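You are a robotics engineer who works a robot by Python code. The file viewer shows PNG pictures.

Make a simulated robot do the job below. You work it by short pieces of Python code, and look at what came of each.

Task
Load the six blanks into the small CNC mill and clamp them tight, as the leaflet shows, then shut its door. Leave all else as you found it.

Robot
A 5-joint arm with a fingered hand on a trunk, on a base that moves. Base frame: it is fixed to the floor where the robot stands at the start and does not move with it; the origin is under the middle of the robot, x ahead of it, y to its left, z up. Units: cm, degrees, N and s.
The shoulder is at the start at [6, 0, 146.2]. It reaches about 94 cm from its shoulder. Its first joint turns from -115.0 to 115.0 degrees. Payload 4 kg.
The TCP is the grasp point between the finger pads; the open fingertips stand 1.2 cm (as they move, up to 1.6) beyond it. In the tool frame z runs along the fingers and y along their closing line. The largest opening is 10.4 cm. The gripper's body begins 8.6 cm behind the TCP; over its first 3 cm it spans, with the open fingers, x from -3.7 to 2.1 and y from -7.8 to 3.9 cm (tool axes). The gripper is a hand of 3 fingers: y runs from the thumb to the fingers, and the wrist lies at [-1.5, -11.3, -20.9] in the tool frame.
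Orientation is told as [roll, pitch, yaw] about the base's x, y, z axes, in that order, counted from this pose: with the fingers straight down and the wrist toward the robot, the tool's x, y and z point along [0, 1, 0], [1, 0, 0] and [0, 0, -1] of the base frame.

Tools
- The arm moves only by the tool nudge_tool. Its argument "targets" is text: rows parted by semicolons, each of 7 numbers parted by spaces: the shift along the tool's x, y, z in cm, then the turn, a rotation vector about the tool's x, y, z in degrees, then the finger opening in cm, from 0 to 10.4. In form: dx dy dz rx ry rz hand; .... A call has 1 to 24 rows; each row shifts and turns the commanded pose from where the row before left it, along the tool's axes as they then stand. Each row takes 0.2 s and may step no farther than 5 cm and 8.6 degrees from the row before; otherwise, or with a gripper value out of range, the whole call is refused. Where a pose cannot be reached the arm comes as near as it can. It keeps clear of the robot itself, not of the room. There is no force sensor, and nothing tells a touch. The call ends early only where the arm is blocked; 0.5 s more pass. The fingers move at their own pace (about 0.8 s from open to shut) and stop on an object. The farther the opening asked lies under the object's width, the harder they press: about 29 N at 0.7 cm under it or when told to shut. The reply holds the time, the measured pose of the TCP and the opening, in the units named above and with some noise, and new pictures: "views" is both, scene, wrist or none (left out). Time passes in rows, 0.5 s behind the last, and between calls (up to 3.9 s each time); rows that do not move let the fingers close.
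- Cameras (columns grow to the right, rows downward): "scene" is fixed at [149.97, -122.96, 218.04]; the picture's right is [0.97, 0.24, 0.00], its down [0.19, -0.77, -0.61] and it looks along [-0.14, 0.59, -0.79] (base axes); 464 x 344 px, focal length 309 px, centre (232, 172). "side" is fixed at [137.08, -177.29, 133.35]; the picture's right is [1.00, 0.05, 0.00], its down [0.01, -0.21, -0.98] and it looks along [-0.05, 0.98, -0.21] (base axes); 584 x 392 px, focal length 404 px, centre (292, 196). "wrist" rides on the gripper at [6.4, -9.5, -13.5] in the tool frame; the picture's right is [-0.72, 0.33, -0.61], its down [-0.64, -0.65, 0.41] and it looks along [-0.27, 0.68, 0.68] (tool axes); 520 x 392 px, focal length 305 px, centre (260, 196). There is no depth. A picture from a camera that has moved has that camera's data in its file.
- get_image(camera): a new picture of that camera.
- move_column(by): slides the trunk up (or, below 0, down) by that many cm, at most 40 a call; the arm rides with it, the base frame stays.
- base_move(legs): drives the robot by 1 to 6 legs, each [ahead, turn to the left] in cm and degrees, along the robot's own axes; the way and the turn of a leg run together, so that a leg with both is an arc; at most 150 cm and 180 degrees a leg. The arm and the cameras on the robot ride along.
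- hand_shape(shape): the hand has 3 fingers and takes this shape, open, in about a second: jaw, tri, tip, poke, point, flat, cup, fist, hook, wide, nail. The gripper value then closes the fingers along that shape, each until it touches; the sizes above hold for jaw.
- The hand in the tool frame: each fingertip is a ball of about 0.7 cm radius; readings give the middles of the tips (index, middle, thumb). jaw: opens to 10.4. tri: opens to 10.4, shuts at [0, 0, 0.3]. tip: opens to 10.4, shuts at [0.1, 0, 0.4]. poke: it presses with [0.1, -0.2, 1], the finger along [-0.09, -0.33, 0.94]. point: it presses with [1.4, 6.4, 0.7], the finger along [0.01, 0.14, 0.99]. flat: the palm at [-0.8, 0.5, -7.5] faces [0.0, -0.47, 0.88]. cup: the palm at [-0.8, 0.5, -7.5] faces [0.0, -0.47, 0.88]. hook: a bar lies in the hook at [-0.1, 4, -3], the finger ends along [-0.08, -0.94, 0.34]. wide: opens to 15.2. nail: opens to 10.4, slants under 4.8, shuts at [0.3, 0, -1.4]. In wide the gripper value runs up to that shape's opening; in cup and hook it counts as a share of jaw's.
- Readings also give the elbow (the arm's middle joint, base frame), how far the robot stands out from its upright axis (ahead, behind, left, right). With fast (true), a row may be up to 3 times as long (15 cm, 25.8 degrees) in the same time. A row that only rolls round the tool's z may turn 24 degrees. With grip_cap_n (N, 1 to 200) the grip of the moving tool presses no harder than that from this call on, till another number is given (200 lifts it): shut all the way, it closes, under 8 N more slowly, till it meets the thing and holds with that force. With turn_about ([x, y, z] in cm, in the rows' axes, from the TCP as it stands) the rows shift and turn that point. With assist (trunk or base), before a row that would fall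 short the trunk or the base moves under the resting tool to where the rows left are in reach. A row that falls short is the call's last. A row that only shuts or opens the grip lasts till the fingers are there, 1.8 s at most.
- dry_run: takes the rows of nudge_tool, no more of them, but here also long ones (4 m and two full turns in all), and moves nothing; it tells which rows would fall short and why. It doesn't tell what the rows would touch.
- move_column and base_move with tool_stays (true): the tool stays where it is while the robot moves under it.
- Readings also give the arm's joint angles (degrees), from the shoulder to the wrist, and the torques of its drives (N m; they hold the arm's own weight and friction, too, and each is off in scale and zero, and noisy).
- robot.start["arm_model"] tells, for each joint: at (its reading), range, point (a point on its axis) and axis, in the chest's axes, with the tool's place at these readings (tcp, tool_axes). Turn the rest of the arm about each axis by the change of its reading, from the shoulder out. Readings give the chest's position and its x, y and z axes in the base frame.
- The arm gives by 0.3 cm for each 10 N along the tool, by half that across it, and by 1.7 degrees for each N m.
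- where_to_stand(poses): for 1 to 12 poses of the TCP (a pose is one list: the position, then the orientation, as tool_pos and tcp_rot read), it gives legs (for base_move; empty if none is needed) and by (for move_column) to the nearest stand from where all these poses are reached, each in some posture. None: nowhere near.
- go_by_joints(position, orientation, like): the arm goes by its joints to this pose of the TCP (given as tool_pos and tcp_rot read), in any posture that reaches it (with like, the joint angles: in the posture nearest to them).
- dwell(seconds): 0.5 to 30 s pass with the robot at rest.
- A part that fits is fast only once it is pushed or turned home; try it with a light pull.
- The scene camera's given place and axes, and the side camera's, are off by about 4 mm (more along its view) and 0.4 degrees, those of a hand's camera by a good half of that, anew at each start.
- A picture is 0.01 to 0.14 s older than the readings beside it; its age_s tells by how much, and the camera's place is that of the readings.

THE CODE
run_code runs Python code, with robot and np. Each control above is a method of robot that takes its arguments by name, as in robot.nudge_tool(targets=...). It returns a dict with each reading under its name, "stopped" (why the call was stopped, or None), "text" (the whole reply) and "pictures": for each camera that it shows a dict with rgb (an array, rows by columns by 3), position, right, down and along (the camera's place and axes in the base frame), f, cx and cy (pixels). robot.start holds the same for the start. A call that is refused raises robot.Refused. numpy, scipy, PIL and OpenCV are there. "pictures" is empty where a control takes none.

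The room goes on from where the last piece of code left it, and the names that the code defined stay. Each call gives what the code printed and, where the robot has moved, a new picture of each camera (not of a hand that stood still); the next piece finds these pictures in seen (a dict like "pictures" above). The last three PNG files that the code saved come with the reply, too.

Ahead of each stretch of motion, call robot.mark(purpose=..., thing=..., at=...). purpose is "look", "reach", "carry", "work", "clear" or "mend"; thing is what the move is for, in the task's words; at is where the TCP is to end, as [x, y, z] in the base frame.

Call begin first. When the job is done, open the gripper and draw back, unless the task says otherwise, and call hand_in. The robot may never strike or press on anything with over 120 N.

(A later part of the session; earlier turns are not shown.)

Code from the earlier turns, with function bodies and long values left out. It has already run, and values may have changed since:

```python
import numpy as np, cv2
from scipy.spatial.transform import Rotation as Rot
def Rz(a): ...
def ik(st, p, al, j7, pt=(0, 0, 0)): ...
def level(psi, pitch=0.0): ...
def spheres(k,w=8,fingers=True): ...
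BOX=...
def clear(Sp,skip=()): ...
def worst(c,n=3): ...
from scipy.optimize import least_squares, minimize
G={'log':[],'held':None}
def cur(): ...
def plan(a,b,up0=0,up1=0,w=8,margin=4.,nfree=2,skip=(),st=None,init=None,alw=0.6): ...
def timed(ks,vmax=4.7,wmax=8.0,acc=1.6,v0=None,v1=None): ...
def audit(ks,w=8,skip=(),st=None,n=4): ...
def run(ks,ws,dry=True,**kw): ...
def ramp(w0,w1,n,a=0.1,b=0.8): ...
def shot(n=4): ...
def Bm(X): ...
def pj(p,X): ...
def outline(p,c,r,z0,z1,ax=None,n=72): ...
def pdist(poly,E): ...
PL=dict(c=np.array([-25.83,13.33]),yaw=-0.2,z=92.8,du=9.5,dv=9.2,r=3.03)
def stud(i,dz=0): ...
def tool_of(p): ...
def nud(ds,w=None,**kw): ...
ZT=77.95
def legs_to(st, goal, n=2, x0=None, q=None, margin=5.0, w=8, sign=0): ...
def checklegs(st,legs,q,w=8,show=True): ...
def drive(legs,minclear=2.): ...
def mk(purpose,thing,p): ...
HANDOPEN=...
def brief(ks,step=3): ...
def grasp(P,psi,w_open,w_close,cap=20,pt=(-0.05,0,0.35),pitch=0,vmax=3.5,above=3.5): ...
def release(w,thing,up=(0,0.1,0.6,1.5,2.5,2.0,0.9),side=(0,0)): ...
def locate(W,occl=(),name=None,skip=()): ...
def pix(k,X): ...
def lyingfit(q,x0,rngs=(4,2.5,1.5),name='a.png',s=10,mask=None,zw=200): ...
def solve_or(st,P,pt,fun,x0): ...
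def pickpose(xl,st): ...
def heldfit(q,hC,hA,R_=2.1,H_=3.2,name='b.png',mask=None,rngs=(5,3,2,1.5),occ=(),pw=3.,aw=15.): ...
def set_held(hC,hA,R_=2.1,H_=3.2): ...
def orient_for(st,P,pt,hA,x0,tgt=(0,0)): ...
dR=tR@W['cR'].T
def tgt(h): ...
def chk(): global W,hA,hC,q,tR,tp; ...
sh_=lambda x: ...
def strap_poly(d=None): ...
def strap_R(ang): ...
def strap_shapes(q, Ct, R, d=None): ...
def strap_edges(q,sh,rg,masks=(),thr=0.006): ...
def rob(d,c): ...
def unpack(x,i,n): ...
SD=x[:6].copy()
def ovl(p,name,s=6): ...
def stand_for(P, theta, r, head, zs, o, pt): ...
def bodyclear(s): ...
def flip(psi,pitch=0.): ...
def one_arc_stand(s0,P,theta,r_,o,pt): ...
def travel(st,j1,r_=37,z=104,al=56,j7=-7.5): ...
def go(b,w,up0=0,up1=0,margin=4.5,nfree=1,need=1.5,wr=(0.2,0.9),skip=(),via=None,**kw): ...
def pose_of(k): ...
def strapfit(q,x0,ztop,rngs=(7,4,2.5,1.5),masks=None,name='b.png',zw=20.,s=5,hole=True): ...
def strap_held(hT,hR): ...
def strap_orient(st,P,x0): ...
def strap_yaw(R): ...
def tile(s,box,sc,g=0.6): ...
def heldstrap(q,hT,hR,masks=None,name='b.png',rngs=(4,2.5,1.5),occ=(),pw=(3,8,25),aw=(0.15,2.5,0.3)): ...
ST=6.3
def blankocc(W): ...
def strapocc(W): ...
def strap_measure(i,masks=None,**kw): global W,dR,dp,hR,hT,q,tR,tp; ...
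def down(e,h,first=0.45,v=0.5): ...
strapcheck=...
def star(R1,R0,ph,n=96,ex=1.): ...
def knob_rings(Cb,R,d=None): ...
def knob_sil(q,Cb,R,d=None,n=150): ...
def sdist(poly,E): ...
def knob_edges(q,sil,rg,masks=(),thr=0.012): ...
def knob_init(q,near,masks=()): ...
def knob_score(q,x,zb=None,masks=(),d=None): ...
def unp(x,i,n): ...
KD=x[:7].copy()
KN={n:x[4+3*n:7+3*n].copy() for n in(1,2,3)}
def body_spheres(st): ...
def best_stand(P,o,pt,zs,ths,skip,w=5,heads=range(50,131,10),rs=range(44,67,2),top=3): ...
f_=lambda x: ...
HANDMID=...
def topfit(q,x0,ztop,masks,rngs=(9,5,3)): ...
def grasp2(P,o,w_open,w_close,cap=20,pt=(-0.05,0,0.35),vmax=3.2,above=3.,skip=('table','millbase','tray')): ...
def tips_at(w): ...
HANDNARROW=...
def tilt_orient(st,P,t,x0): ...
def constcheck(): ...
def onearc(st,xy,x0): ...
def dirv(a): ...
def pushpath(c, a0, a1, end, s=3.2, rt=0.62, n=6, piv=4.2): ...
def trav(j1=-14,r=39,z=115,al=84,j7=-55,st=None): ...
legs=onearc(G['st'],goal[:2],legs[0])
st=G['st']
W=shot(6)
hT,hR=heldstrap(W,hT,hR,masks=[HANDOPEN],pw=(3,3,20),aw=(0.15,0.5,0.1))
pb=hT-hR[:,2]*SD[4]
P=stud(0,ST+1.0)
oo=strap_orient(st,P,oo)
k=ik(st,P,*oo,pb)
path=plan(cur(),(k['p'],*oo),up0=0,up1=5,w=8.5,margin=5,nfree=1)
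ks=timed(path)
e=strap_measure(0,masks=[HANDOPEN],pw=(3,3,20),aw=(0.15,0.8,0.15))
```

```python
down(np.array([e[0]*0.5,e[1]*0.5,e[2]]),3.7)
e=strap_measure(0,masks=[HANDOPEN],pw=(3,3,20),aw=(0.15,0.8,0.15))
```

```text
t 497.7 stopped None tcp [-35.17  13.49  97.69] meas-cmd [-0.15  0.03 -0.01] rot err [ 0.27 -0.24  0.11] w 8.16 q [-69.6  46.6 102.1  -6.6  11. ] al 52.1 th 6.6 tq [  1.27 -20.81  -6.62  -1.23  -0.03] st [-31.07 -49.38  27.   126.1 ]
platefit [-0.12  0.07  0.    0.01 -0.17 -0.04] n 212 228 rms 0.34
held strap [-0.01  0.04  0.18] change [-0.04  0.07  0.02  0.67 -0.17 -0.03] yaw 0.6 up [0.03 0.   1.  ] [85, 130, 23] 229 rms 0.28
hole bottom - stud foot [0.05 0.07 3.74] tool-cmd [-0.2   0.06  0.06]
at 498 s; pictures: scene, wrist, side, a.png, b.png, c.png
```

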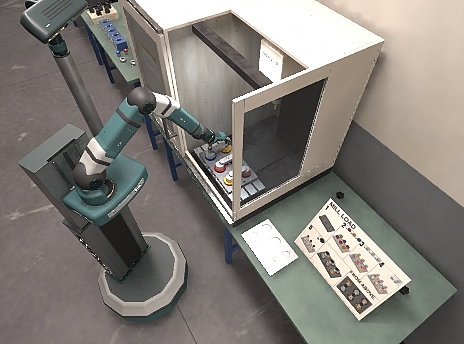

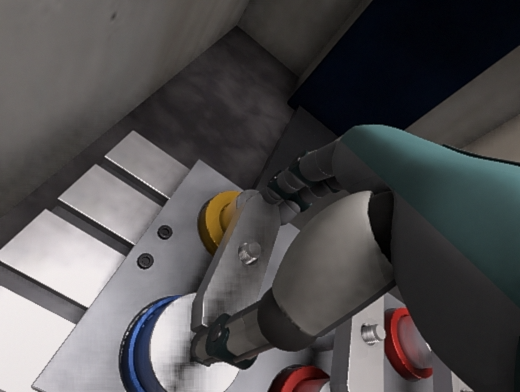

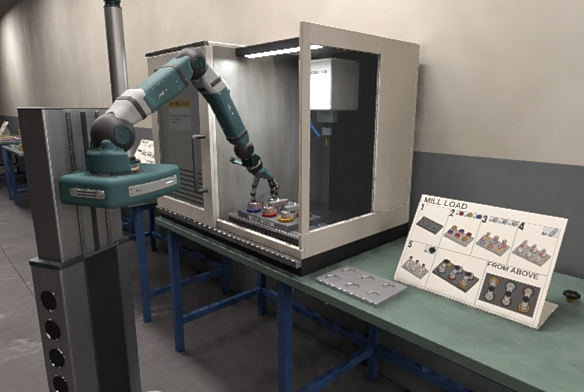

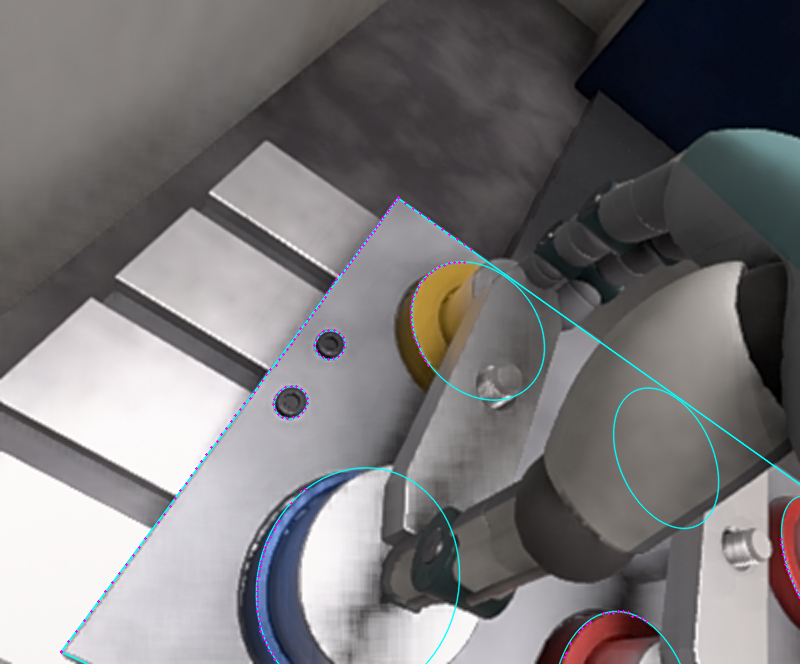

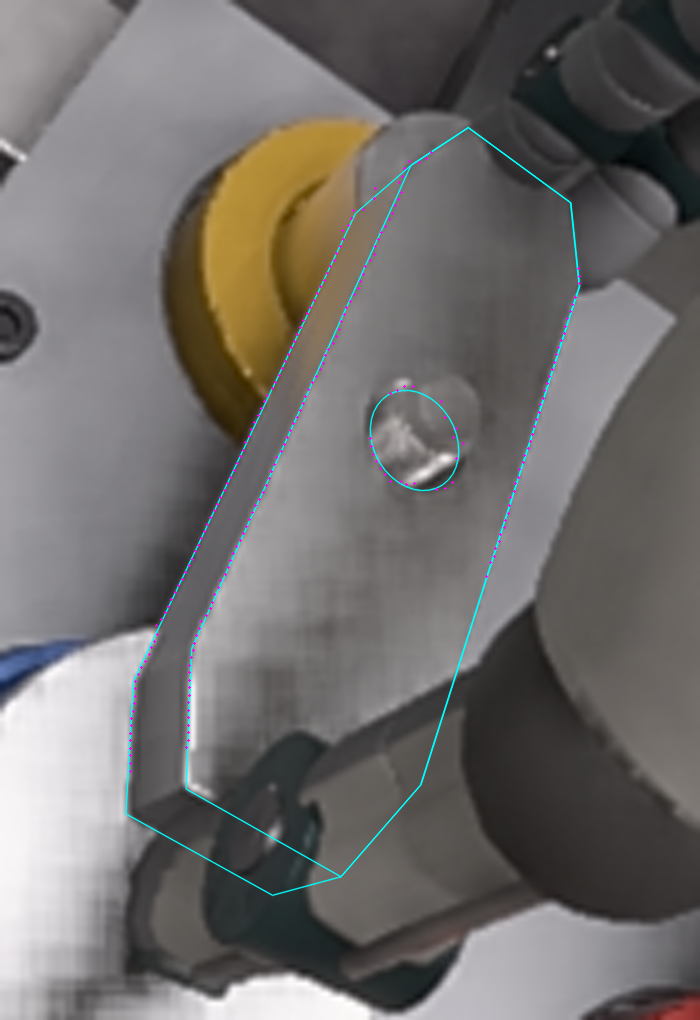

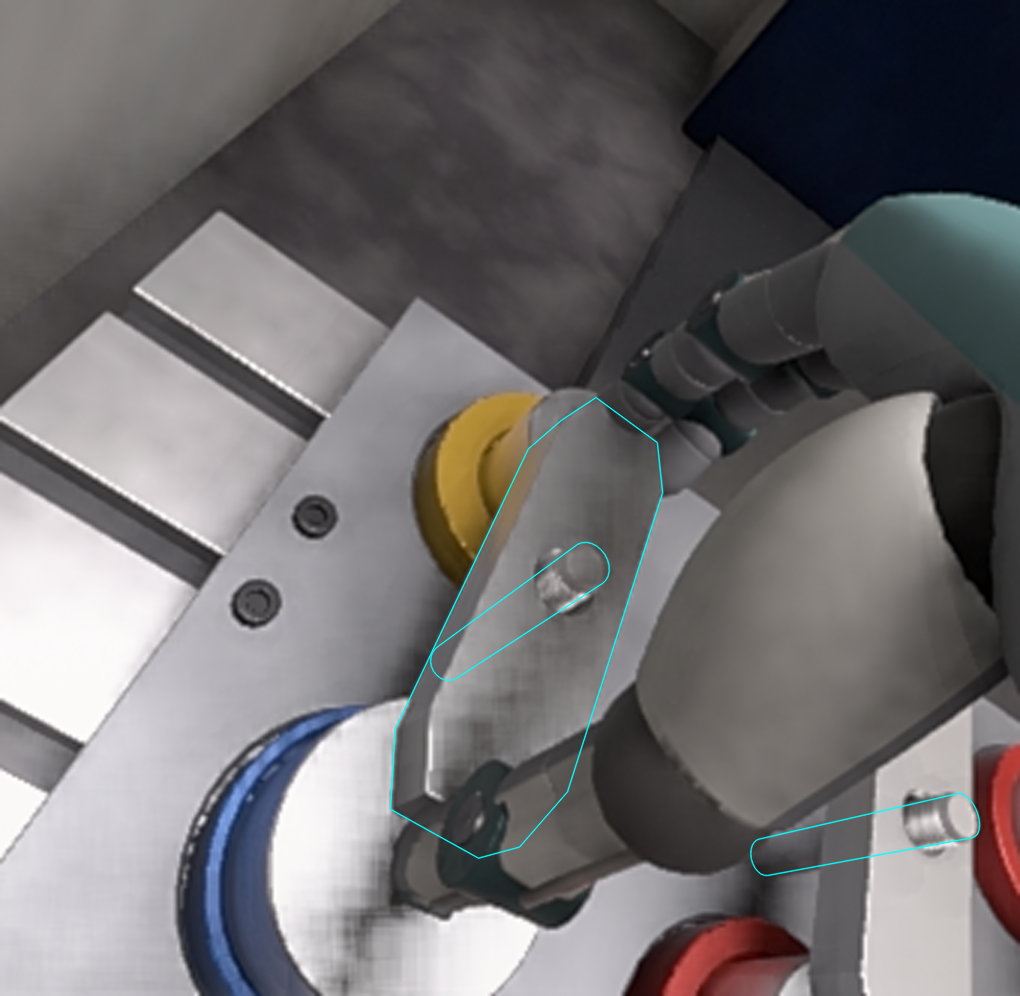

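```python
release(10.4,'strap',up=(0,0.05,0.5,1.3,2.0,1.3))
q=strapcheck(0,0,masks=[HANDOPEN])
BOX['s1']=(stud(0)[0]-1.45,stud(0)[0]+1.45,stud(0)[1]-4.65,stud(0)[1]+4.65,96,97.5)
```

```text
t 504.3 stopped None tcp [-35.29  13.67 102.79] meas-cmd [-0.28  0.22 -0.06] rot err [ 0.28 -0.14  0.11] w 9.67 q [-69.6  40.2 102.9  -1.1  11. ] al 52.0 th 6.6 tq [  0.39 -18.43  -6.79  -0.78   0.01] st [-31.07 -49.39  27.   126.11]
platefit [-0.08  0.08  0.11 -0.02 -0.15  0.01] n 207 214 rms 0.35
strap [-35.24  13.54   0.84  97.48] [102, 169, 0] 269 rms 0.27
offset [0.08 0.06] top over plate 5.070455924520644 yaw vs plate 1.2712889084592538
at 507 s; pictures: scene, wrist, side, b.png
```

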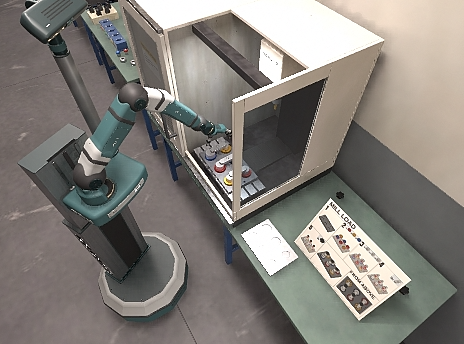

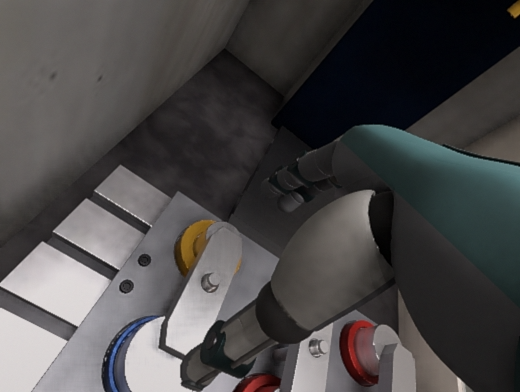

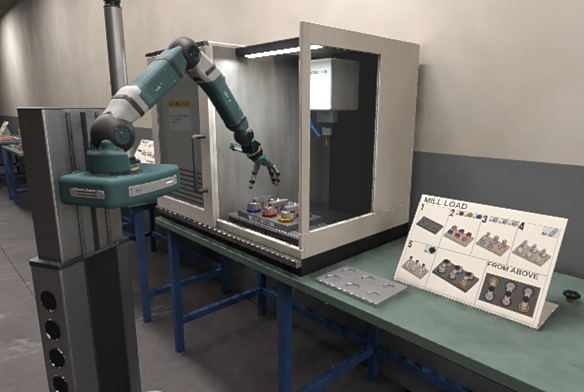

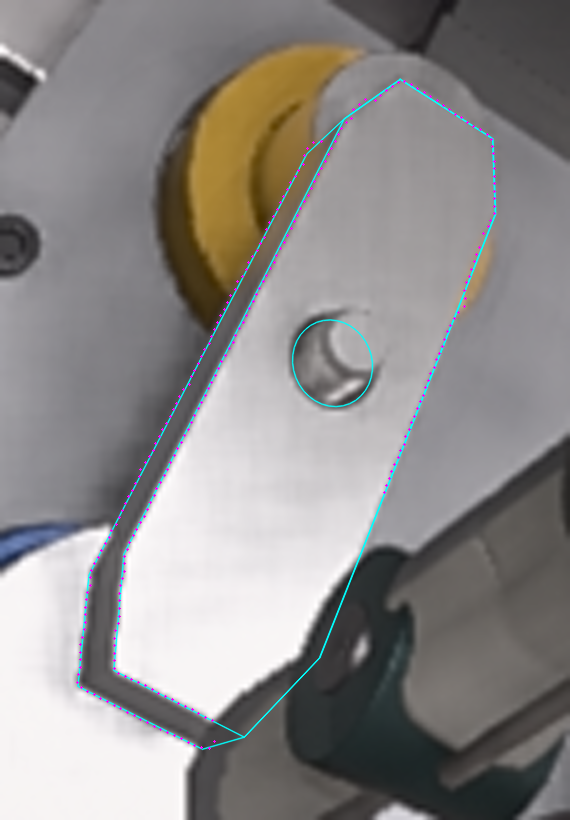

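```python
import os
print(type(G['shots']),type(G['shots'][0]),list(G['shots'][0].keys()) if isinstance(G['shots'][0],dict) else '')
cand=[]
for i,s in enumerate(G['shots']):
    if not isinstance(s,dict): continue
    for j,x in KN.items():
        X=np.array([x[0],x[1],ZT+1.5]); dd=(Bm(X)-s['position'])@s['along']
        if dd<5: continue
        c=pj(s,X).ravel()
        if 20<c[0]<500 and 20<c[1]<372 and not (c[0]>250 and c[1]>125): cand.append((round(dd,1),i,j,c.round()))
cand.sort(key=lambda t:t[0]); print(cand[:12])
from PIL import Image
ims=[]
for dd,i,j,c in cand[:8]:
    s=G['shots'][i]; h=int(305*3.8/dd); a=np.asarray(s['rgb'],np.float32)/255
    a=Image.fromarray((a**0.55*255).astype(np.uint8)).crop((int(c[0])-h,int(c[1])-h,int(c[0])+h,int(c[1])+h)).resize((300,300),Image.BICUBIC); ims.append(np.array(a))
while len(ims)<8: ims.append(ims[0]*0)
Image.fromarray(np.vstack([np.hstack(ims[:4]),np.hstack(ims[4:])])).save('d.png')
print(os.listdir('pics')[:10])
```

```text
<class 'list'> <class 'dict'> ['position', 'right', 'down', 'along', 'f', 'cx', 'cy', 'age_s', 'rgb', 'tp', 'tR', 'cp', 'cR', 'tips', 't']
[(np.float64(16.8), 109, 3, array([ 99., 162.])), (np.float64(18.4), 18, 1, array([35., 45.])), (np.float64(20.2), 108, 3, array([ 92., 214.])), (np.float64(37.0), 33, 2, array([169., 176.])), (np.float64(39.9), 53, 3, array([303.,  39.])), (np.float64(40.3), 17, 1, array([ 29., 155.])), (np.float64(43.1), 52, 3, array([276.,  65.])), (np.float64(46.0), 26, 1, array([156., 297.])), (np.float64(47.4), 74, 3, array([346.,  61.])), (np.float64(50.3), 68, 1, array([347.,  55.])), (np.float64(50.4), 9, 3, array([286.,  49.])), (np.float64(50.8), 73, 3, array([315.,  75.]))]
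['946_side.json', '1321_wrist.png', '115_wrist.png', '645_scene.json', '516_wrist.png', '898_wrist.json', '001_scene.png', '103_wrist.json', '463_wrist.json', '585_wrist.png']
at 507 s; pictures: d.png
```

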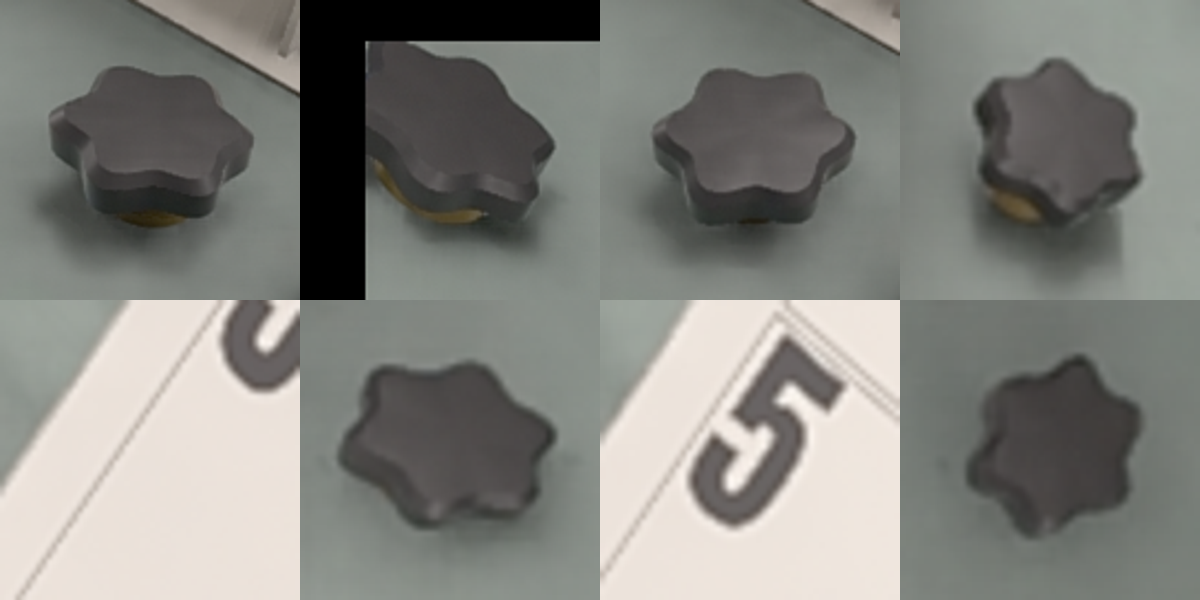

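```python
PTK=np.array([-0.1,0,0.33]); ZK=2.0
def kgrip(st,c,ph,fam=level,zb=None,lobe=0,pitch=0,near=0):
    zb=ZT if zb is None else zb; psi=near
    for _ in range(4):
        k=ik(st,[c[0],c[1],zb+ZK],*fam(psi,pitch),PTK); th=k['az']-90; psi=near+(ph+lobe-th-near+30)%60-30
    return psi,ik(st,[c[0],c[1],zb+ZK],*fam(psi,pitch),PTK)
for s in [(26,-8,90),(28,-8,90),(30,-8,90),(32,-7.5,90),(30,-10,90),(30,-13,90)]:
    s=np.array([*s,126.]); psi,k=kgrip(s,KN[1],KN[1][2]); print(s,round(psi,1),round(k['az']-90,1),round(k['D'],1),k['ok'],worst(clear(spheres(k,6),('table','foot','k1')),3),bodyclear(s)[:2])
for i in range(3):
  for th in (-10,0,8,16,24):
    P=stud(i,5.04+ZK); s=stand_for(P,th,48,30,126,level(0),PTK); out=[]
    for psi in (36,30,0,-30,-36):
        k=ik(s,P,*level(psi),PTK); out.append(worst(clear(spheres(k,5.5),('stud%d'%(i+1),'s%d'%(i+1))),1)[0][:3])
    print(i,th,s.round(1),out)
```

```text
[ 26.  -8.  90. 126.] 3.0 8.6 55.4 True [('leaf', 3.5, 17), ('wall', 4.8, 50), ('rwall2', 7.6, 31)] ('table', 5.7)
[ 28.  -8.  90. 126.] 1.3 10.3 55.7 True [('leaf', 3.3, 17), ('wall', 4.8, 50), ('rwall2', 7.9, 31)] ('table', 5.7)
[ 30.  -8.  90. 126.] -0.4 12.0 56.1 True [('leaf', 3.1, 17), ('wall', 4.7, 50), ('rwall2', 8.3, 31)] ('table', 5.7)
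[ 32.   -7.5  90.  126. ] -2.2 13.8 56.0 True [('leaf', 3.1, 17), ('wall', 4.7, 50), ('rwall2', 8.6, 31)] ('table', 5.2)
[ 30. -10.  90. 126.] -0.0 11.7 57.8 True [('leaf', 2.5, 17), ('wall', 4.7, 50), ('rwall2', 8.2, 31)] ('table', 7.7)
[ 30. -13.  90. 126.] 0.5 11.2 60.5 True [('leaf', 1.7, 17), ('wall', 4.7, 50), ('rwall2', 8.1, 31)] ('rwall', 10.3)
0 -10 [-49.4 -48.2  30.  126. ] [('bBL', 2.1, 35), ('bBL', 2.1, 35), ('lbody', 2.3, 34), ('bBL', 2.5, 45), ('bBL', 2.6, 45)]
0 0 [-39.1 -48.9  30.  126. ] [('bBL', 2.3, 35), ('bBL', 2.2, 35), ('bBL', 2.3, 35), ('bBL', 2.2, 45), ('bBL', 2.3, 45)]
0 8 [-30.9 -48.1  30.  126. ] [('bBL', 2.6, 35), ('bBL', 2.5, 35), ('bBL', 2.3, 35), ('bBL', 2.0, 45), ('bBL', 2.0, 45)]
0 16 [-22.8 -46.2  30.  126. ] [('bFL', 2.8, 55), ('bFL', 2.7, 55), ('bBL', 2.3, 45), ('bBL', 1.9, 45), ('bBL', 1.9, 45)]
0 24 [-15.1 -43.2  30.  126. ] [('bFL', 2.9, 55), ('bFL', 2.8, 55), ('bBL', 2.3, 45), ('bBL', 1.9, 45), ('bBL', 1.8, 45)]
1 -10 [-39.8 -48.3  30.  126. ] [('bBM', 2.3, 35), ('bBM', 2.3, 35), ('bBM', 2.6, 35), ('bBM', 2.4, 45), ('bBM', 2.4, 45)]
1 0 [-29.5 -48.9  30.  126. ] [('bBM', 2.3, 35), ('bBM', 2.4, 35), ('bBM', 2.6, 35), ('bBM', 2.3, 45), ('bBM', 2.2, 45)]
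1 8 [-21.2 -48.2  30.  126. ] [('bBM', 2.5, 35), ('bBM', 2.4, 35), ('bBM', 2.6, 35), ('bBM', 2.2, 45), ('bBM', 2.1, 45)]
1 16 [-13.2 -46.3  30.  126. ] [('bBM', 2.6, 35), ('bBM', 2.6, 35), ('bBM', 2.6, 35), ('bBM', 2.2, 45), ('bBM', 2.1, 45)]
1 24 [ -5.4 -43.2  30.  126. ] [('bBM', 2.9, 35), ('bBM', 2.8, 35), ('bBM', 2.6, 35), ('bBM', 2.2, 45), ('bBM', 2.1, 45)]
2 -10 [-30.1 -48.4  30.  126. ] [('bBR', 2.0, 35), ('bBR', 2.0, 35), ('bBR', 2.3, 35), ('bBR', 2.3, 45), ('bBR', 2.3, 45)]
2 0 [-19.8 -49.   30.  126. ] [('bBR', 2.1, 35), ('bBR', 2.1, 35), ('bBR', 2.3, 35), ('bBR', 2.0, 45), ('bBR', 2.0, 45)]
2 8 [-11.6 -48.2  30.  126. ] [('bBR', 2.3, 35), ('bBR', 2.3, 35), ('bBR', 2.3, 35), ('bBR', 1.9, 45), ('bBR', 1.9, 45)]
2 16 [ -3.5 -46.3  30.  126. ] [('bBR', 2.6, 35), ('bBR', 2.5, 35), ('bBR', 2.3, 35), ('rwall', 1.6, 19), ('rwall', 1.5, 20)]
2 24 [  4.2 -43.3  30.  126. ] [('rwall', 2.7, 18), ('rwall', 2.2, 17), ('rwall', 0.2, 17), ('rwall', -0.9, 18), ('rwall', -1.0, 19)]
at 507 s; pictures: none, as the robot has not moved
```

```python
b=trav(-14,41,114,56,5)
path=plan(cur(),b,up0=4,up1=0,w=9,margin=5,nfree=1); ks=timed(path); m=audit(ks,9); assert m>3
mk('clear','strap',b[0]); run(ks,ramp(G['w'],6,len(ks),0.2,0.7))
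goal=np.array([29,-8,90,126.05])
legs=legs_to(G['st'],goal,n=2,q=G['q'],margin=9,sign=1); checklegs(G['st'],legs,G['q'])
```

```text
rows 15 ok True lim 4.8 Dmax 48.2 self 9.7 [('rwall', (5.0, 8, 50)), ('s1', (5.3, 0, 45)), ('stud1', (5.8, 0, 35)), ('stud2', (6.4, 2, 45))]
t 510.8 stopped None tcp [  5.17 -19.64 114.04] meas-cmd [-0.06  0.12  0.04] rot err [ 0.14 -0.02 -0.08] w 6.02 q [-11.6   1.9 137.3   6.8   5.2] al 56.0 th -51.4 tq [ 0.94 -9.54 -7.12 -0.69 -0.09] st [-31.07 -49.4   27.   126.11]
legs [[46.3, -9.1], [31.4, 72.1]] end [ 29.    -8.    89.98 126.11] shoulder [ 29.    -2.   126.11] body (5.7, 'table', [29.0, -8.0, 90.0, 126.0]) arm (7.6, 'leaf', 45, [28.0, -16.0, 72.0, 126.0])
at 511 s; pictures: scene, wrist, side
```

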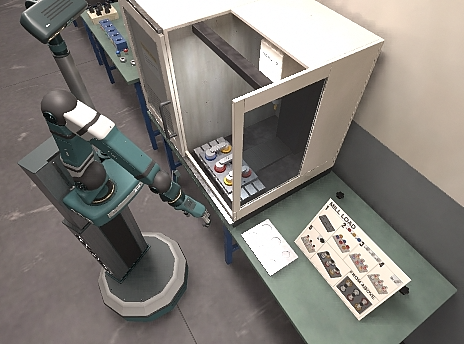

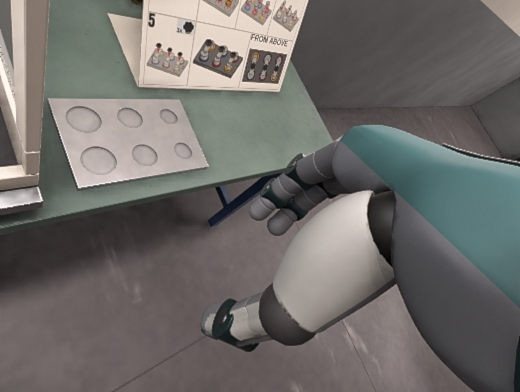

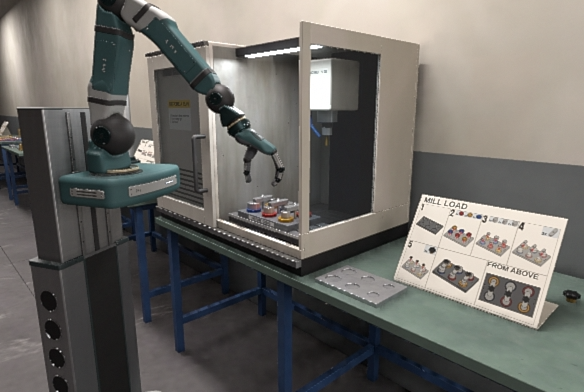

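```python
mk('reach','star knob',[KN[1][0],KN[1][1],ZT+ZK])
drive([legs[0]])
legs=onearc(G['st'],goal[:2],legs[1]); drive(legs)
def knobfit(q,x0,zb=None,masks=(),zw=20.,rngs=(5,3,2,1.5),name='b.png',s=6):
    zb=ZT if zb is None else zb; x=np.array([x0[0],x0[1],x0[2],zb],float)
    f=lambda x:knob_sil(q,np.array([x[0],x[1],x[3]]),Rz(x[2]))
    for rg in rngs:
        E=knob_edges(q,f(x),rg,masks)
        r_=least_squares(lambda x:np.r_[rob(pdist(f(x),E),max(rg/3,0.5)),zw*(x[3]-zb)],x,x_scale=[1,1,20,1],diff_step=None); x=r_.x
    sil=f(x); d=pdist(sil,E); print('knob',x.round(2),'n',len(E),'in',int((abs(d)<1).sum()),'rms %.2f'%np.sqrt(np.mean(d[abs(d)<1]**2)))
    kdraw(q,[sil],E,name,s); return x
def kdraw(q,polys,E=None,name='b.png',s=6,gamma=0.6,pad=22):
    import cv2
    P=np.vstack(polys); x0,y0=np.maximum(P.min(0)-pad,0).astype(int); x1,y1=np.minimum(P.max(0)+pad,[520,392]).astype(int)
    a=(np.clip(np.asarray(q['rgb'],np.float32)/255,0,1)**gamma*255).astype(np.uint8)[y0:y1,x0:x1]; a=cv2.resize(a,None,fx=s,fy=s,interpolation=cv2.INTER_CUBIC)
    for p_ in polys: cv2.polylines(a,[np.round((p_-[x0,y0])*s*16).astype(np.int32)],True,(0,255,255),1,cv2.LINE_AA,4)
    if E is not None:
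        for p_ in E: cv2.circle(a,tuple(np.round((p_-[x0,y0])*s).astype(int)),1,(255,0,255),-1)
    Image.fromarray(a).save(name)
W=shot(6); print(pj(W,np.array([*KN[1][:2],ZT+2])))
```

```text
legs [[46.3, -9.1]] end [ 11.69 -31.75  17.86 126.11] shoulder [ 17.4  -29.91 126.11] body (9.0, 'leg1', [3.0, -35.0, 20.0, 126.0]) arm (14.6, 'rwall', 31, [-22.0, -45.0, 25.0, 126.0])
t 513.6 stopped None tcp [ 52.25  -7.92 114.05] meas-cmd [0. 0. 0.] rot err [0. 0. 0.] w 6.02 q [-11.5   1.9 137.3   6.8   5.2] al 56.0 th -60.7 tq [ 1.25 -9.75 -6.58 -0.8  -0.02] st [ 11.64 -31.97  17.8  125.95]
legs [[31.7, 72.6]] end [ 29.01  -7.97  90.4  125.95] shoulder [ 28.97  -1.97 125.95] body (5.6, 'table', [29.0, -8.0, 90.0, 126.0]) arm (7.5, 'leaf', 45, [28.0, -16.0, 72.0, 126.0])
t 517.4 stopped None tcp [ 18.59  38.18 113.99] meas-cmd [0. 0. 0.] rot err [0. 0. 0.] w 6.02 q [-11.4   1.9 137.3   6.7   5.1] al 55.9 th 11.8 tq [ 0.88 -9.29 -6.54 -0.67  0.05] st [ 29.    -7.77  90.4  125.99]
[190.78 215.17]
at 517 s; pictures: scene, wrist, side
```

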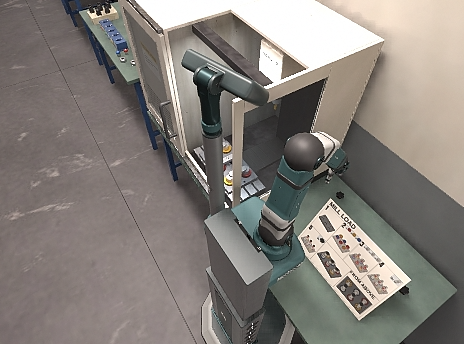

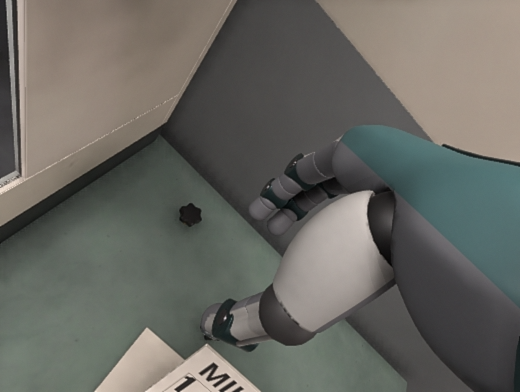

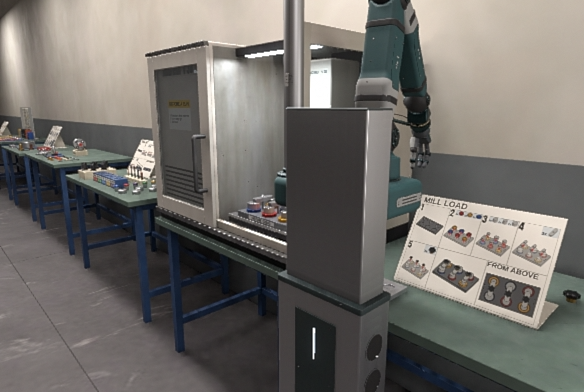

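```python
st=G['st']
x=knobfit(W,KN[1],zw=100,name='a.png')
psi,kg=kgrip(st,x,x[2]); og=level(psi); print(psi,og)
kh=ik(st,[x[0],x[1],ZT+ZK+4.0],*og,PTK)
path=plan(cur(),(kh['p'],*og),up0=0,up1=8,w=6.2,margin=4,nfree=1,skip=('table','k1')); ks=timed(path); m=audit(ks,6.2,skip=('table','k1')); assert m>2.5
mk('reach','star knob',kg['p']); run(ks,6.2)
W=shot(8); x=knobfit(W,x,masks=[HANDMID],zw=8); print(G['r']['fingertips'])
```

```text
knob [15.66 57.98 11.76 77.95] n 61 in 60 rms 0.13
0.49143113605510536 (np.float64(52.999489647648524), np.float64(-0.61533401080839))
rows 11 ok True lim 10.3 Dmax 54.0 self 20.8 [('wall', (4.7, 10, 50)), ('leaf', (4.7, 2, 55)), ('rwall2', (8.0, 10, 31)), ('rwall', (8.5, 10, 31))]
t 519.9 stopped None tcp [15.61 57.86 84.21] meas-cmd [ 0.05 -0.1  -0.07] rot err [-0.15  0.25 -0.36] w 6.29 q [-10.6  66.1  90.8 -13.8  -0.3] al 53.1 th 11.0 tq [  1.02 -21.19  -4.3   -0.81  -0.03] st [ 29.    -7.77  90.4  125.99]
knob [15.63 57.88 11.84 78.04] n 125 in 125 rms 0.22
[[0.62, 3.78, 0.34], [-1.03, 3.73, 0.45], [0.02, -3.91, 0.33]]
at 520 s; pictures: scene, wrist, side, a.png, b.png
```

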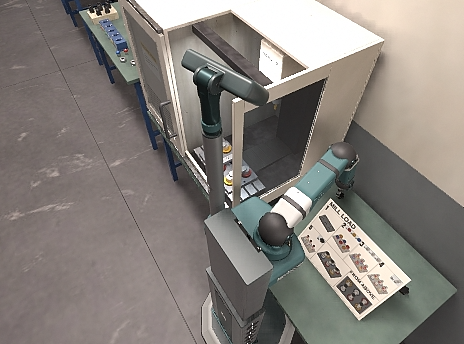

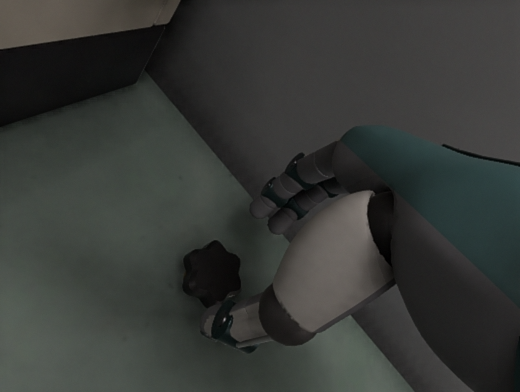

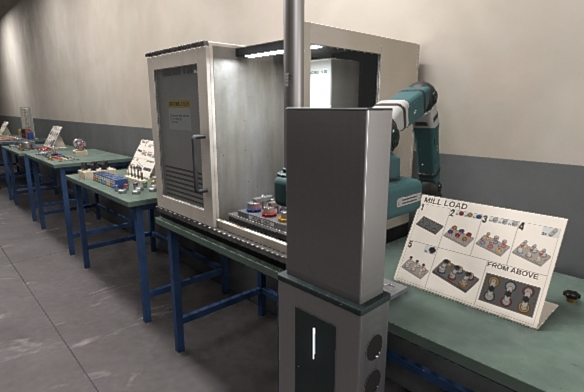

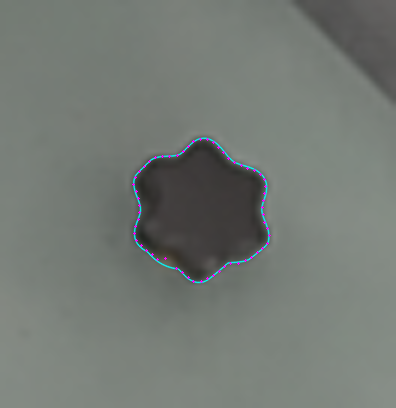

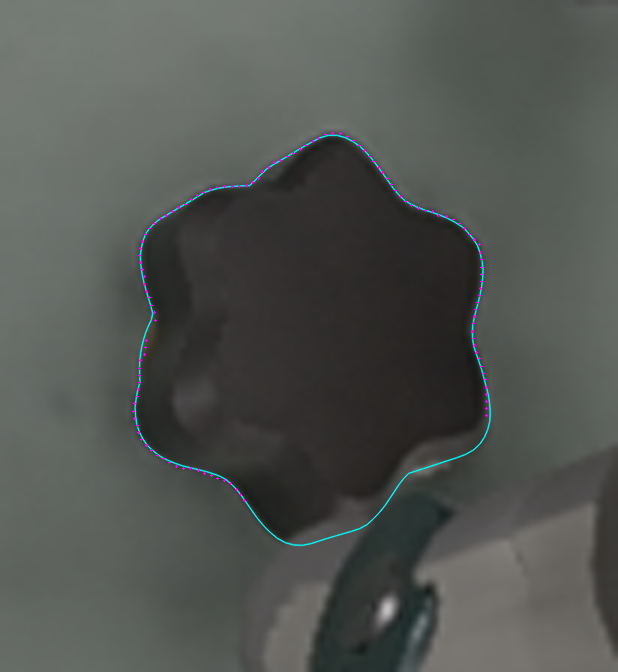

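```python
tp,tR=tool_of(W); dp=tp-G['cp']; print(dp)
xk=x.copy(); P=np.array([x[0]-dp[0],x[1]-dp[1],0.5*(x[3]+ZT)+ZK-dp[2]*0.5])
grasp(P,psi,6.2,2.6,cap=16,pt=PTK,pitch=0,above=2)
print(G['r']['fingertips'])
W=shot(8); x=knobfit(W,xk[:3],zb=0.5*(xk[3]+ZT),masks=[HANDMID,HANDNARROW],zw=8); tp,tR=tool_of(W); print(tR.T@(np.array([x[0],x[1],x[3]+ZK])-tp))
```

```text
[-0.07 -0.03 -0.05]
rows 4 ok True lim 56.9 Dmax 55.6 self 21.2 [('k1', (0.8, 2, 35)), ('leaf', (3.2, 3, 17)), ('wall', (4.7, 0, 50)), ('rwall2', (8.1, 3, 31))]
t 522.2 stopped None tcp [15.71 57.96 80.36] meas-cmd [0.11 0.08 0.01] rot err [-0.15  0.25 -0.33] w 3.44 q [-10.5  72.   86.6 -15.6  -0.4] al 53.0 th 10.9 tq [  0.65 -21.06  -5.1   -0.8    0.  ] st [ 29.    -7.77  90.4  125.99]
[[0.59, 2.33, 0.43], [-1.04, 2.19, 0.34], [0.03, -2.59, 0.28]]
knob [15.6  57.73 13.05 78.02] n 73 in 73 rms 0.25
[ 0.05 -0.23  0.28]
at 522 s; pictures: scene, wrist, side, b.png
```

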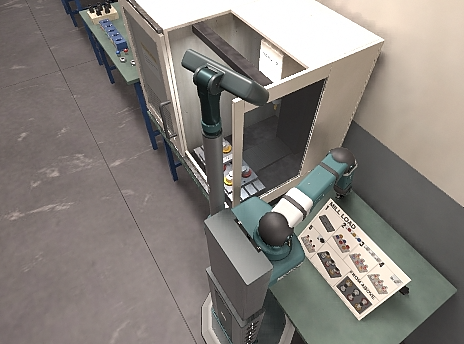

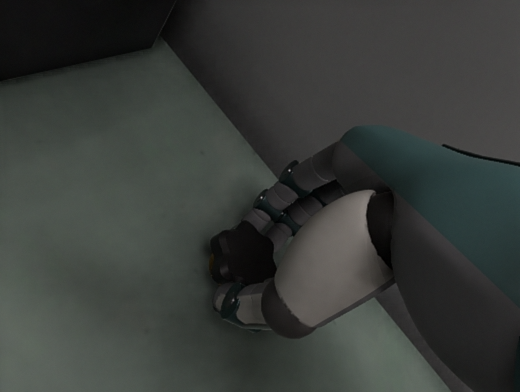

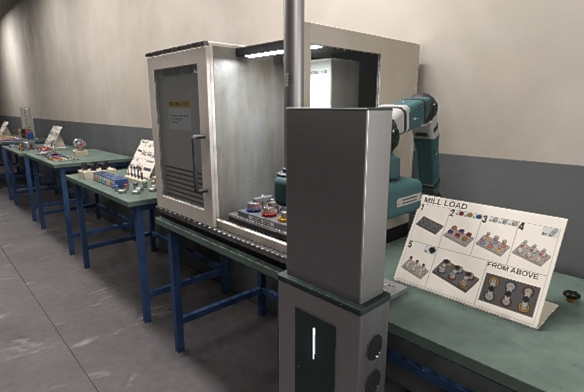

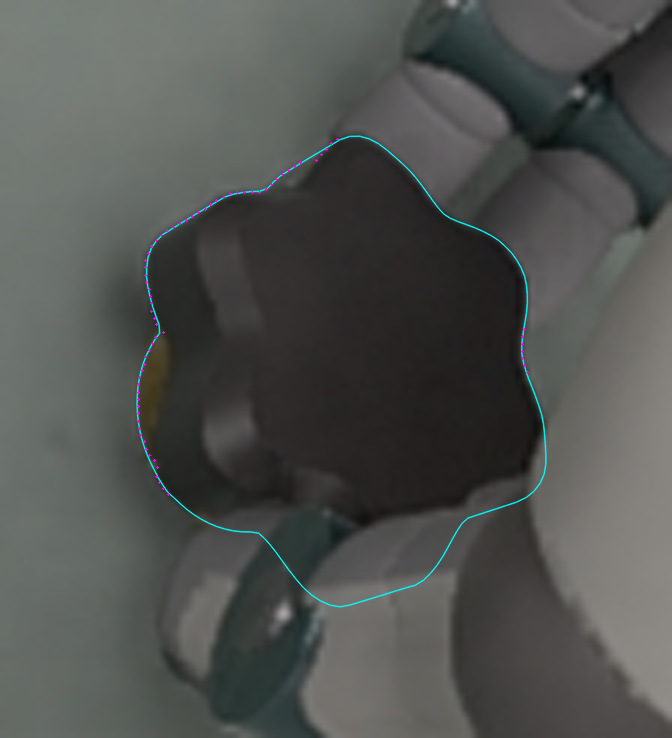

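```python
THUMBK=np.array([[205,292],[216,281],[236,279],[250,281],[262,277],[272,272],[274,258],[290,230],[330,200],[520,120],[520,392],[205,392]],float)
def heldknob(q,kT,kR,masks=None,pw=(3,3,15),aw=(0.25,0.25,0.1),rngs=(4,2.5,1.5),name='b.png',extra=()):
    masks=[THUMBK] if masks is None else masks; tp,tR=tool_of(q); hc=kT+kR[:,2]*ZK
    def pose(x): R=Rot.from_rotvec(np.radians(x[3:])).as_matrix()@kR; return hc+x[:3]-R[:,2]*ZK,R
    def f(x): T,R=pose(x); return knob_sil(q,tp+tR@T,tR@R)
    x=np.zeros(6)
    for rg in rngs:
        E=knob_edges(q,f(x),rg,masks)
        x=least_squares(lambda x:np.r_[rob(pdist(f(x),E),max(rg/3,0.5)),np.array(pw)*x[:3],np.array(aw)*x[3:]],x,x_scale=[1,1,1,20,20,20]).x
    T,R=pose(x); d=pdist(f(x),E); Rw=tR@R
    print('held knob head',(T+R[:,2]*ZK).round(2),'change',x.round(2),'up',Rw[:,2].round(3),'phase %.1f'%(np.degrees(np.arctan2(Rw[1,0],Rw[0,0]))%60),'n',len(E),'rms %.2f'%np.sqrt(np.mean(d[abs(d)<1]**2)))
    kdraw(q,[f(x)]+list(extra),E,name); return T,R
def knob_held(kT,kR): return np.array([[*(kT+kR@[1.4*np.cos(a),1.4*np.sin(a),2.0]),0.8] for a in np.arange(6)*np.pi/3]+[[*(kT+kR@[0,0,1.0]),1.2]])
x=knobfit(W,x[:3],zb=0.5*(xk[3]+ZT),masks=[THUMBK],zw=8,name='a.png')
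kT=tR.T@(np.array([x[0],x[1],x[3]])-tp); kR=tR.T@Rz(x[2]); print(kT,kT+kR[:,2]*ZK); W0=W
G['held']=knob_held(kT,kR)
mk('carry','star knob',stud(0,ST+2.3))
nud([(0,0,0.5),(0,0,1.2),(0,0,1.8),(0,0,1.2)])
W=shot(8); kT,kR=heldknob(W,kT,kR); print(G['r']['fingertips'])
```

```text
knob [15.6  57.72 12.97 78.04] n 111 in 110 rms 0.21
[ 0.07 -0.23  2.27] [ 0.06 -0.23  0.27]
t 523.5 stopped None tcp [15.71 57.91 85.11] meas-cmd [0.11 0.02 0.06] rot err [-0.05  0.27 -0.33] w 3.43 q [-10.5  65.   91.7 -13.6  -0.4] al 53.1 th 10.9 tq [  0.56 -21.18  -5.04  -0.74  -0.03] st [ 29.    -7.77  90.4  125.99]
held knob head [ 0.04 -0.24  0.29] change [-0.01 -0.01  0.01 -0.33 -0.21  0.79] up [-0.   -0.01  1.  ] phase 12.2 n 108 rms 0.21
[[0.59, 2.33, 0.43], [-1.04, 2.19, 0.34], [0.03, -2.59, 0.28]]
at 523 s; pictures: scene, wrist, side, a.png, b.png
```

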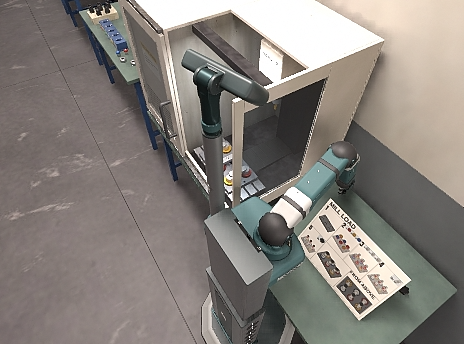

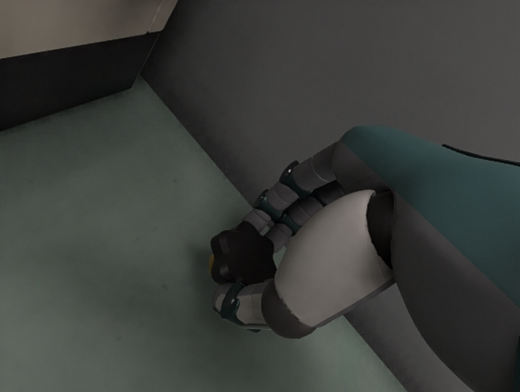

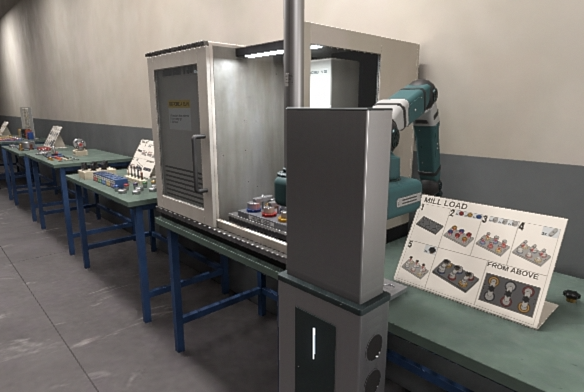

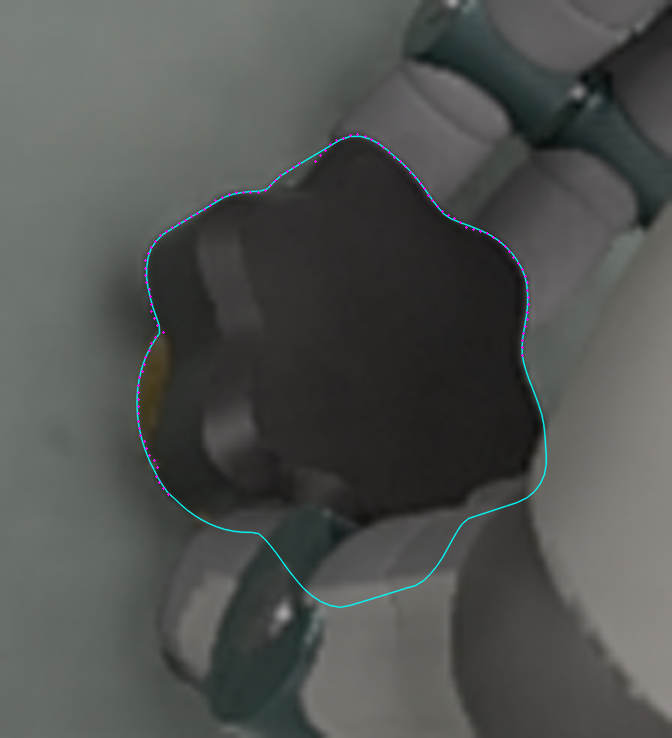

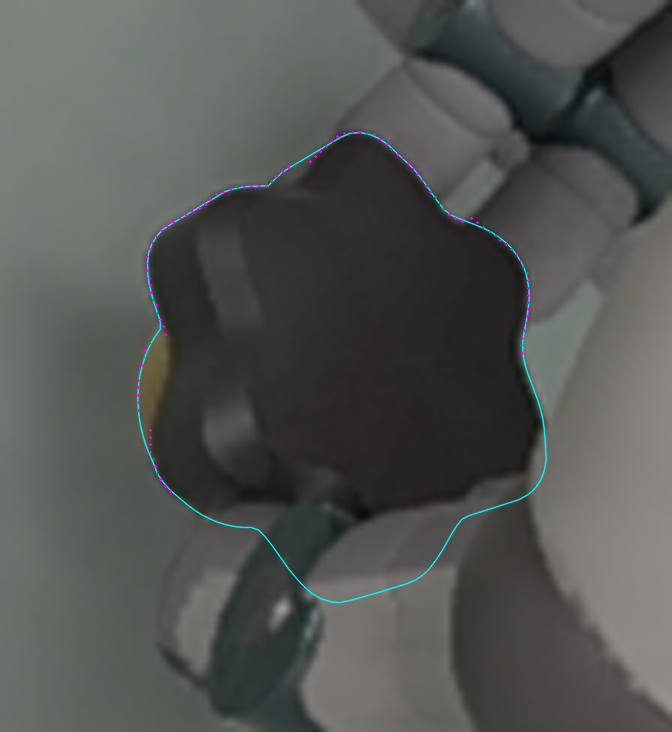

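```python
G['held']=knob_held(kT,kR)
goal=stand_for(stud(0,ST+2),10,48,28,126,og,PTK); print(goal)
b=trav(-15,41,113,56,0)
path=plan(cur(),b,up0=12,up1=0,w=4,margin=4,nfree=1); ks=timed(path); m=audit(ks,4,skip=('table','k1')); assert m>2.5
del BOX['k1']
legs=legs_to(st,goal,n=2,q=ks[-1]['q'],margin=9,sign=-1); checklegs(st,legs,ks[-1]['q'])
run(ks,G['w'])
drive([legs[0]])
legs=onearc(G['st'],goal[:2],legs[1]); drive(legs)
st=G['st']; W=shot(8); kT,kR=heldknob(W,kT,kR); print(G['r']['fingertips'])
```

```text
[-28.96 -47.54  28.   126.  ]
rows 11 ok True lim 9.0 Dmax 53.0 self 19.3 [('leaf', (5.0, 7, 55)), ('wall', (5.6, 0, 50)), ('rwall2', (8.1, 0, 31)), ('rwall', (8.5, 0, 31))]
legs [[-34.9, -77.0], [-40.7, 14.6]] end [-28.96 -47.54  27.97 125.99] shoulder [-23.66 -44.73 125.99] body (5.4, 'table', [29.0, -8.0, 90.0, 126.0]) arm (5.4, 'leaf', 71, [29.0, -11.0, 84.0, 126.0])
t 526.1 stopped None tcp [ 17.96  37.71 112.83] meas-cmd [-0.12 -0.05 -0.17] rot err [-0.02  0.1  -0.09] w 3.41 q [-12.8   3.2 138.1   4.7   0.1] al 56.0 th 13.2 tq [  0.93 -10.32  -6.89  -0.72  -0.05] st [ 29.    -7.77  90.4  125.99]
legs [[-34.9, -77.0]] end [  9.06 -33.2   13.38 125.99] shoulder [ 14.9  -31.81 125.99] body (5.4, 'table', [29.0, -8.0, 90.0, 126.0]) arm (5.2, 'leaf', 71, [29.0, -11.0, 84.0, 126.0])
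t 530.0 stopped None tcp [ 50.81 -12.56 112.89] meas-cmd [0. 0. 0.] rot err [0. 0. 0.] w 3.39 q [-12.7   3.1 138.1   4.8   0.1] al 56.0 th -63.4 tq [ 0.78 -9.8  -6.99 -0.82  0.  ] st [  9.16 -33.59  13.9  125.94]
legs [[-40.7, 12.4]] end [-28.99 -47.55  26.3  125.94] shoulder [-23.61 -44.89 125.94] body (9.5, 'leg1', [3.0, -35.0, 16.0, 126.0]) arm (14.5, 'rwall', 31, [-21.0, -44.0, 24.0, 126.0])
t 532.9 stopped None tcp [  6.94 -17.87 112.94] meas-cmd [0. 0. 0.] rot err [0. 0. 0.] w 3.39 q [-12.7   3.1 138.2   4.8   0.1] al 56.1 th -51.9 tq [  0.44 -10.19  -6.48  -0.77   0.  ] st [-29.59 -47.31  25.4  126.11]
held knob head [ 0.03 -0.19  0.29] change [-0.01  0.05  0.01  0.41 -1.49  0.41] up [0.03 0.05 1.  ] phase 8.9 n 94 rms 0.27
[[0.59, 2.33, 0.43], [-1.04, 2.19, 0.34], [0.03, -2.59, 0.28]]
at 533 s; pictures: scene, wrist, side, b.png
```

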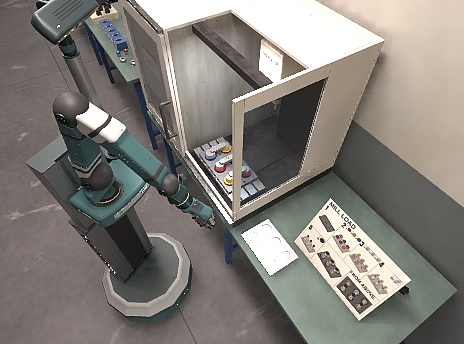

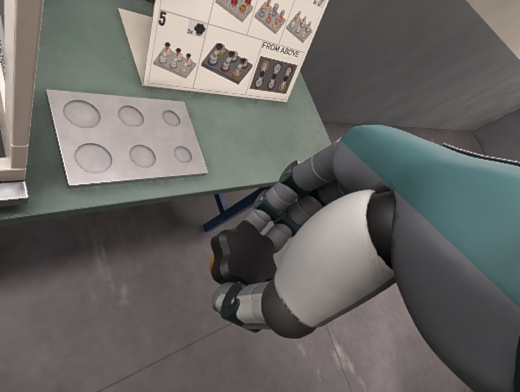

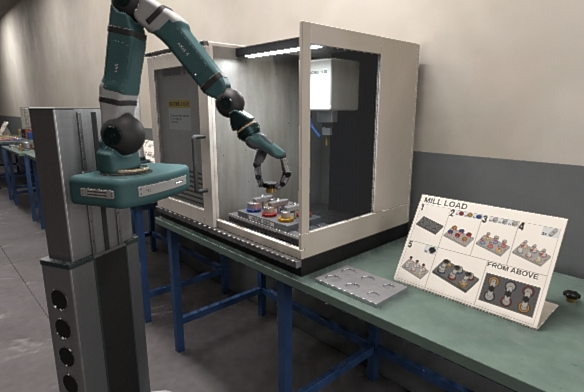

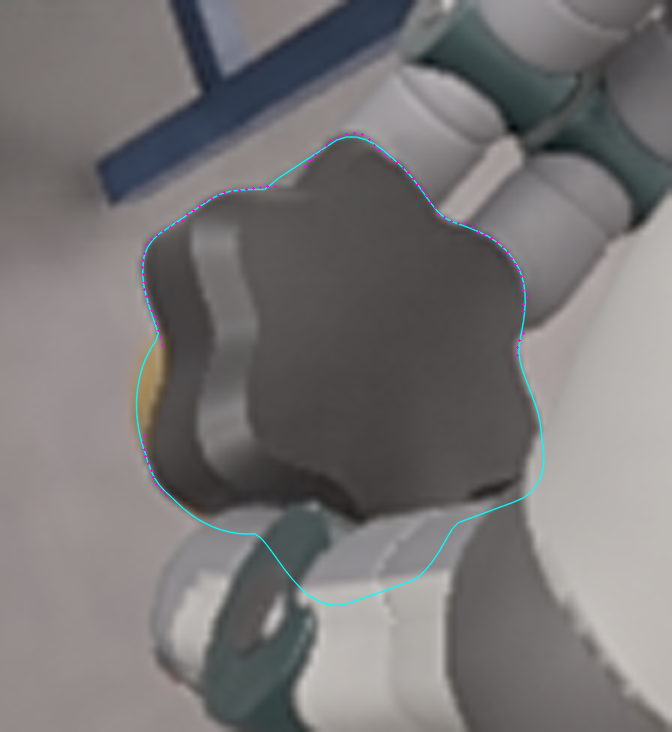

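```python
def knob_orient(st,P,x0): return solve_or(st,P,kT,lambda R:(R@kR[:,2])[:2],x0)
KON={}
def knobocc(q,skip=None):
    return [knob_sil(q,stud(i,h),Rz(ph),KD*np.array([1.08,1.3,1,1,1.05,1.1,1]),n=40) for i,(h,ph) in KON.items() if i!=skip and (Bm(stud(i,h+2))-q['position'])@q['along']>5]
def knob_measure(i,masks=None,**kw):
    global kT,kR,q,tp,tR,W,dp,dR
    W=shot(8); tp,tR=tool_of(W); masks=[HANDMID] if masks is None else masks
    occ=blankocc(W)+strapocc(W)+knobocc(W)+masks+[knob_sil(W,tp+tR@kT,tR@kR,KD*np.array([1.08,1.3,1,1,1.05,1.1,1]),n=40)]
    q=locate(W,occ,'a.png'); tp,tR=tool_of(q)
    kT,kR=heldknob(q,kT,kR,extra=[outline(q,stud(i),0.42,PL['z']+5.04,PL['z']+ST,n=24)],**kw); dp=tp-W['cp']; dR=tR@W['cR'].T
    e=tp+tR@kT-stud(i); print('hub bottom - stud foot',e,'tool-cmd',dp); return e
P=stud(0,ST+0.9); oo=knob_orient(st,P,og); k=ik(st,P,*oo,kT); print(oo,k['az']-90)
path=plan(cur(),(k['p'],*oo),up0=0,up1=5,w=4,margin=5,nfree=1); ks=timed(path); m=audit(ks,4,skip=('stud1','s1')); assert m>2.5
run(ks,G['w'])
e=knob_measure(0)
```

```text
[52.92  2.22] 9.210588050713142
rows 15 ok True lim 4.9 Dmax 48.1 self 8.3 [('bFL', (4.0, 14, 71)), ('bBL', (4.2, 14, 71)), ('rwall', (5.1, 4, 50)), ('lbody', (6.0, 14, 31))]
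t 536.3 stopped None tcp [-35.23  13.66 101.95] meas-cmd [ 0.08 -0.01  0.05] rot err [-0.28  0.13 -0.14] w 3.37 q [-73.6  39.7 105.5  -2.2   2.5] al 53.0 th 9.0 tq [ -0.05 -18.82  -6.19  -0.9    0.08] st [-29.58 -47.3   25.4  126.11]
platefit [-0.05  0.19  0.1  -0.03 -0.03 -0.06] n 211 230 rms 0.35
held knob head [ 0.04 -0.2   0.27] change [ 0.01 -0.   -0.02 -0.31  1.62 -0.62] up [0.03 0.   1.  ] phase 8.3 n 107 rms 0.24
hub bottom - stud foot [-0.17 -0.04  7.29] tool-cmd [-0.1  -0.03  0.07]
at 536 s; pictures: scene, wrist, side, a.png, b.png
```

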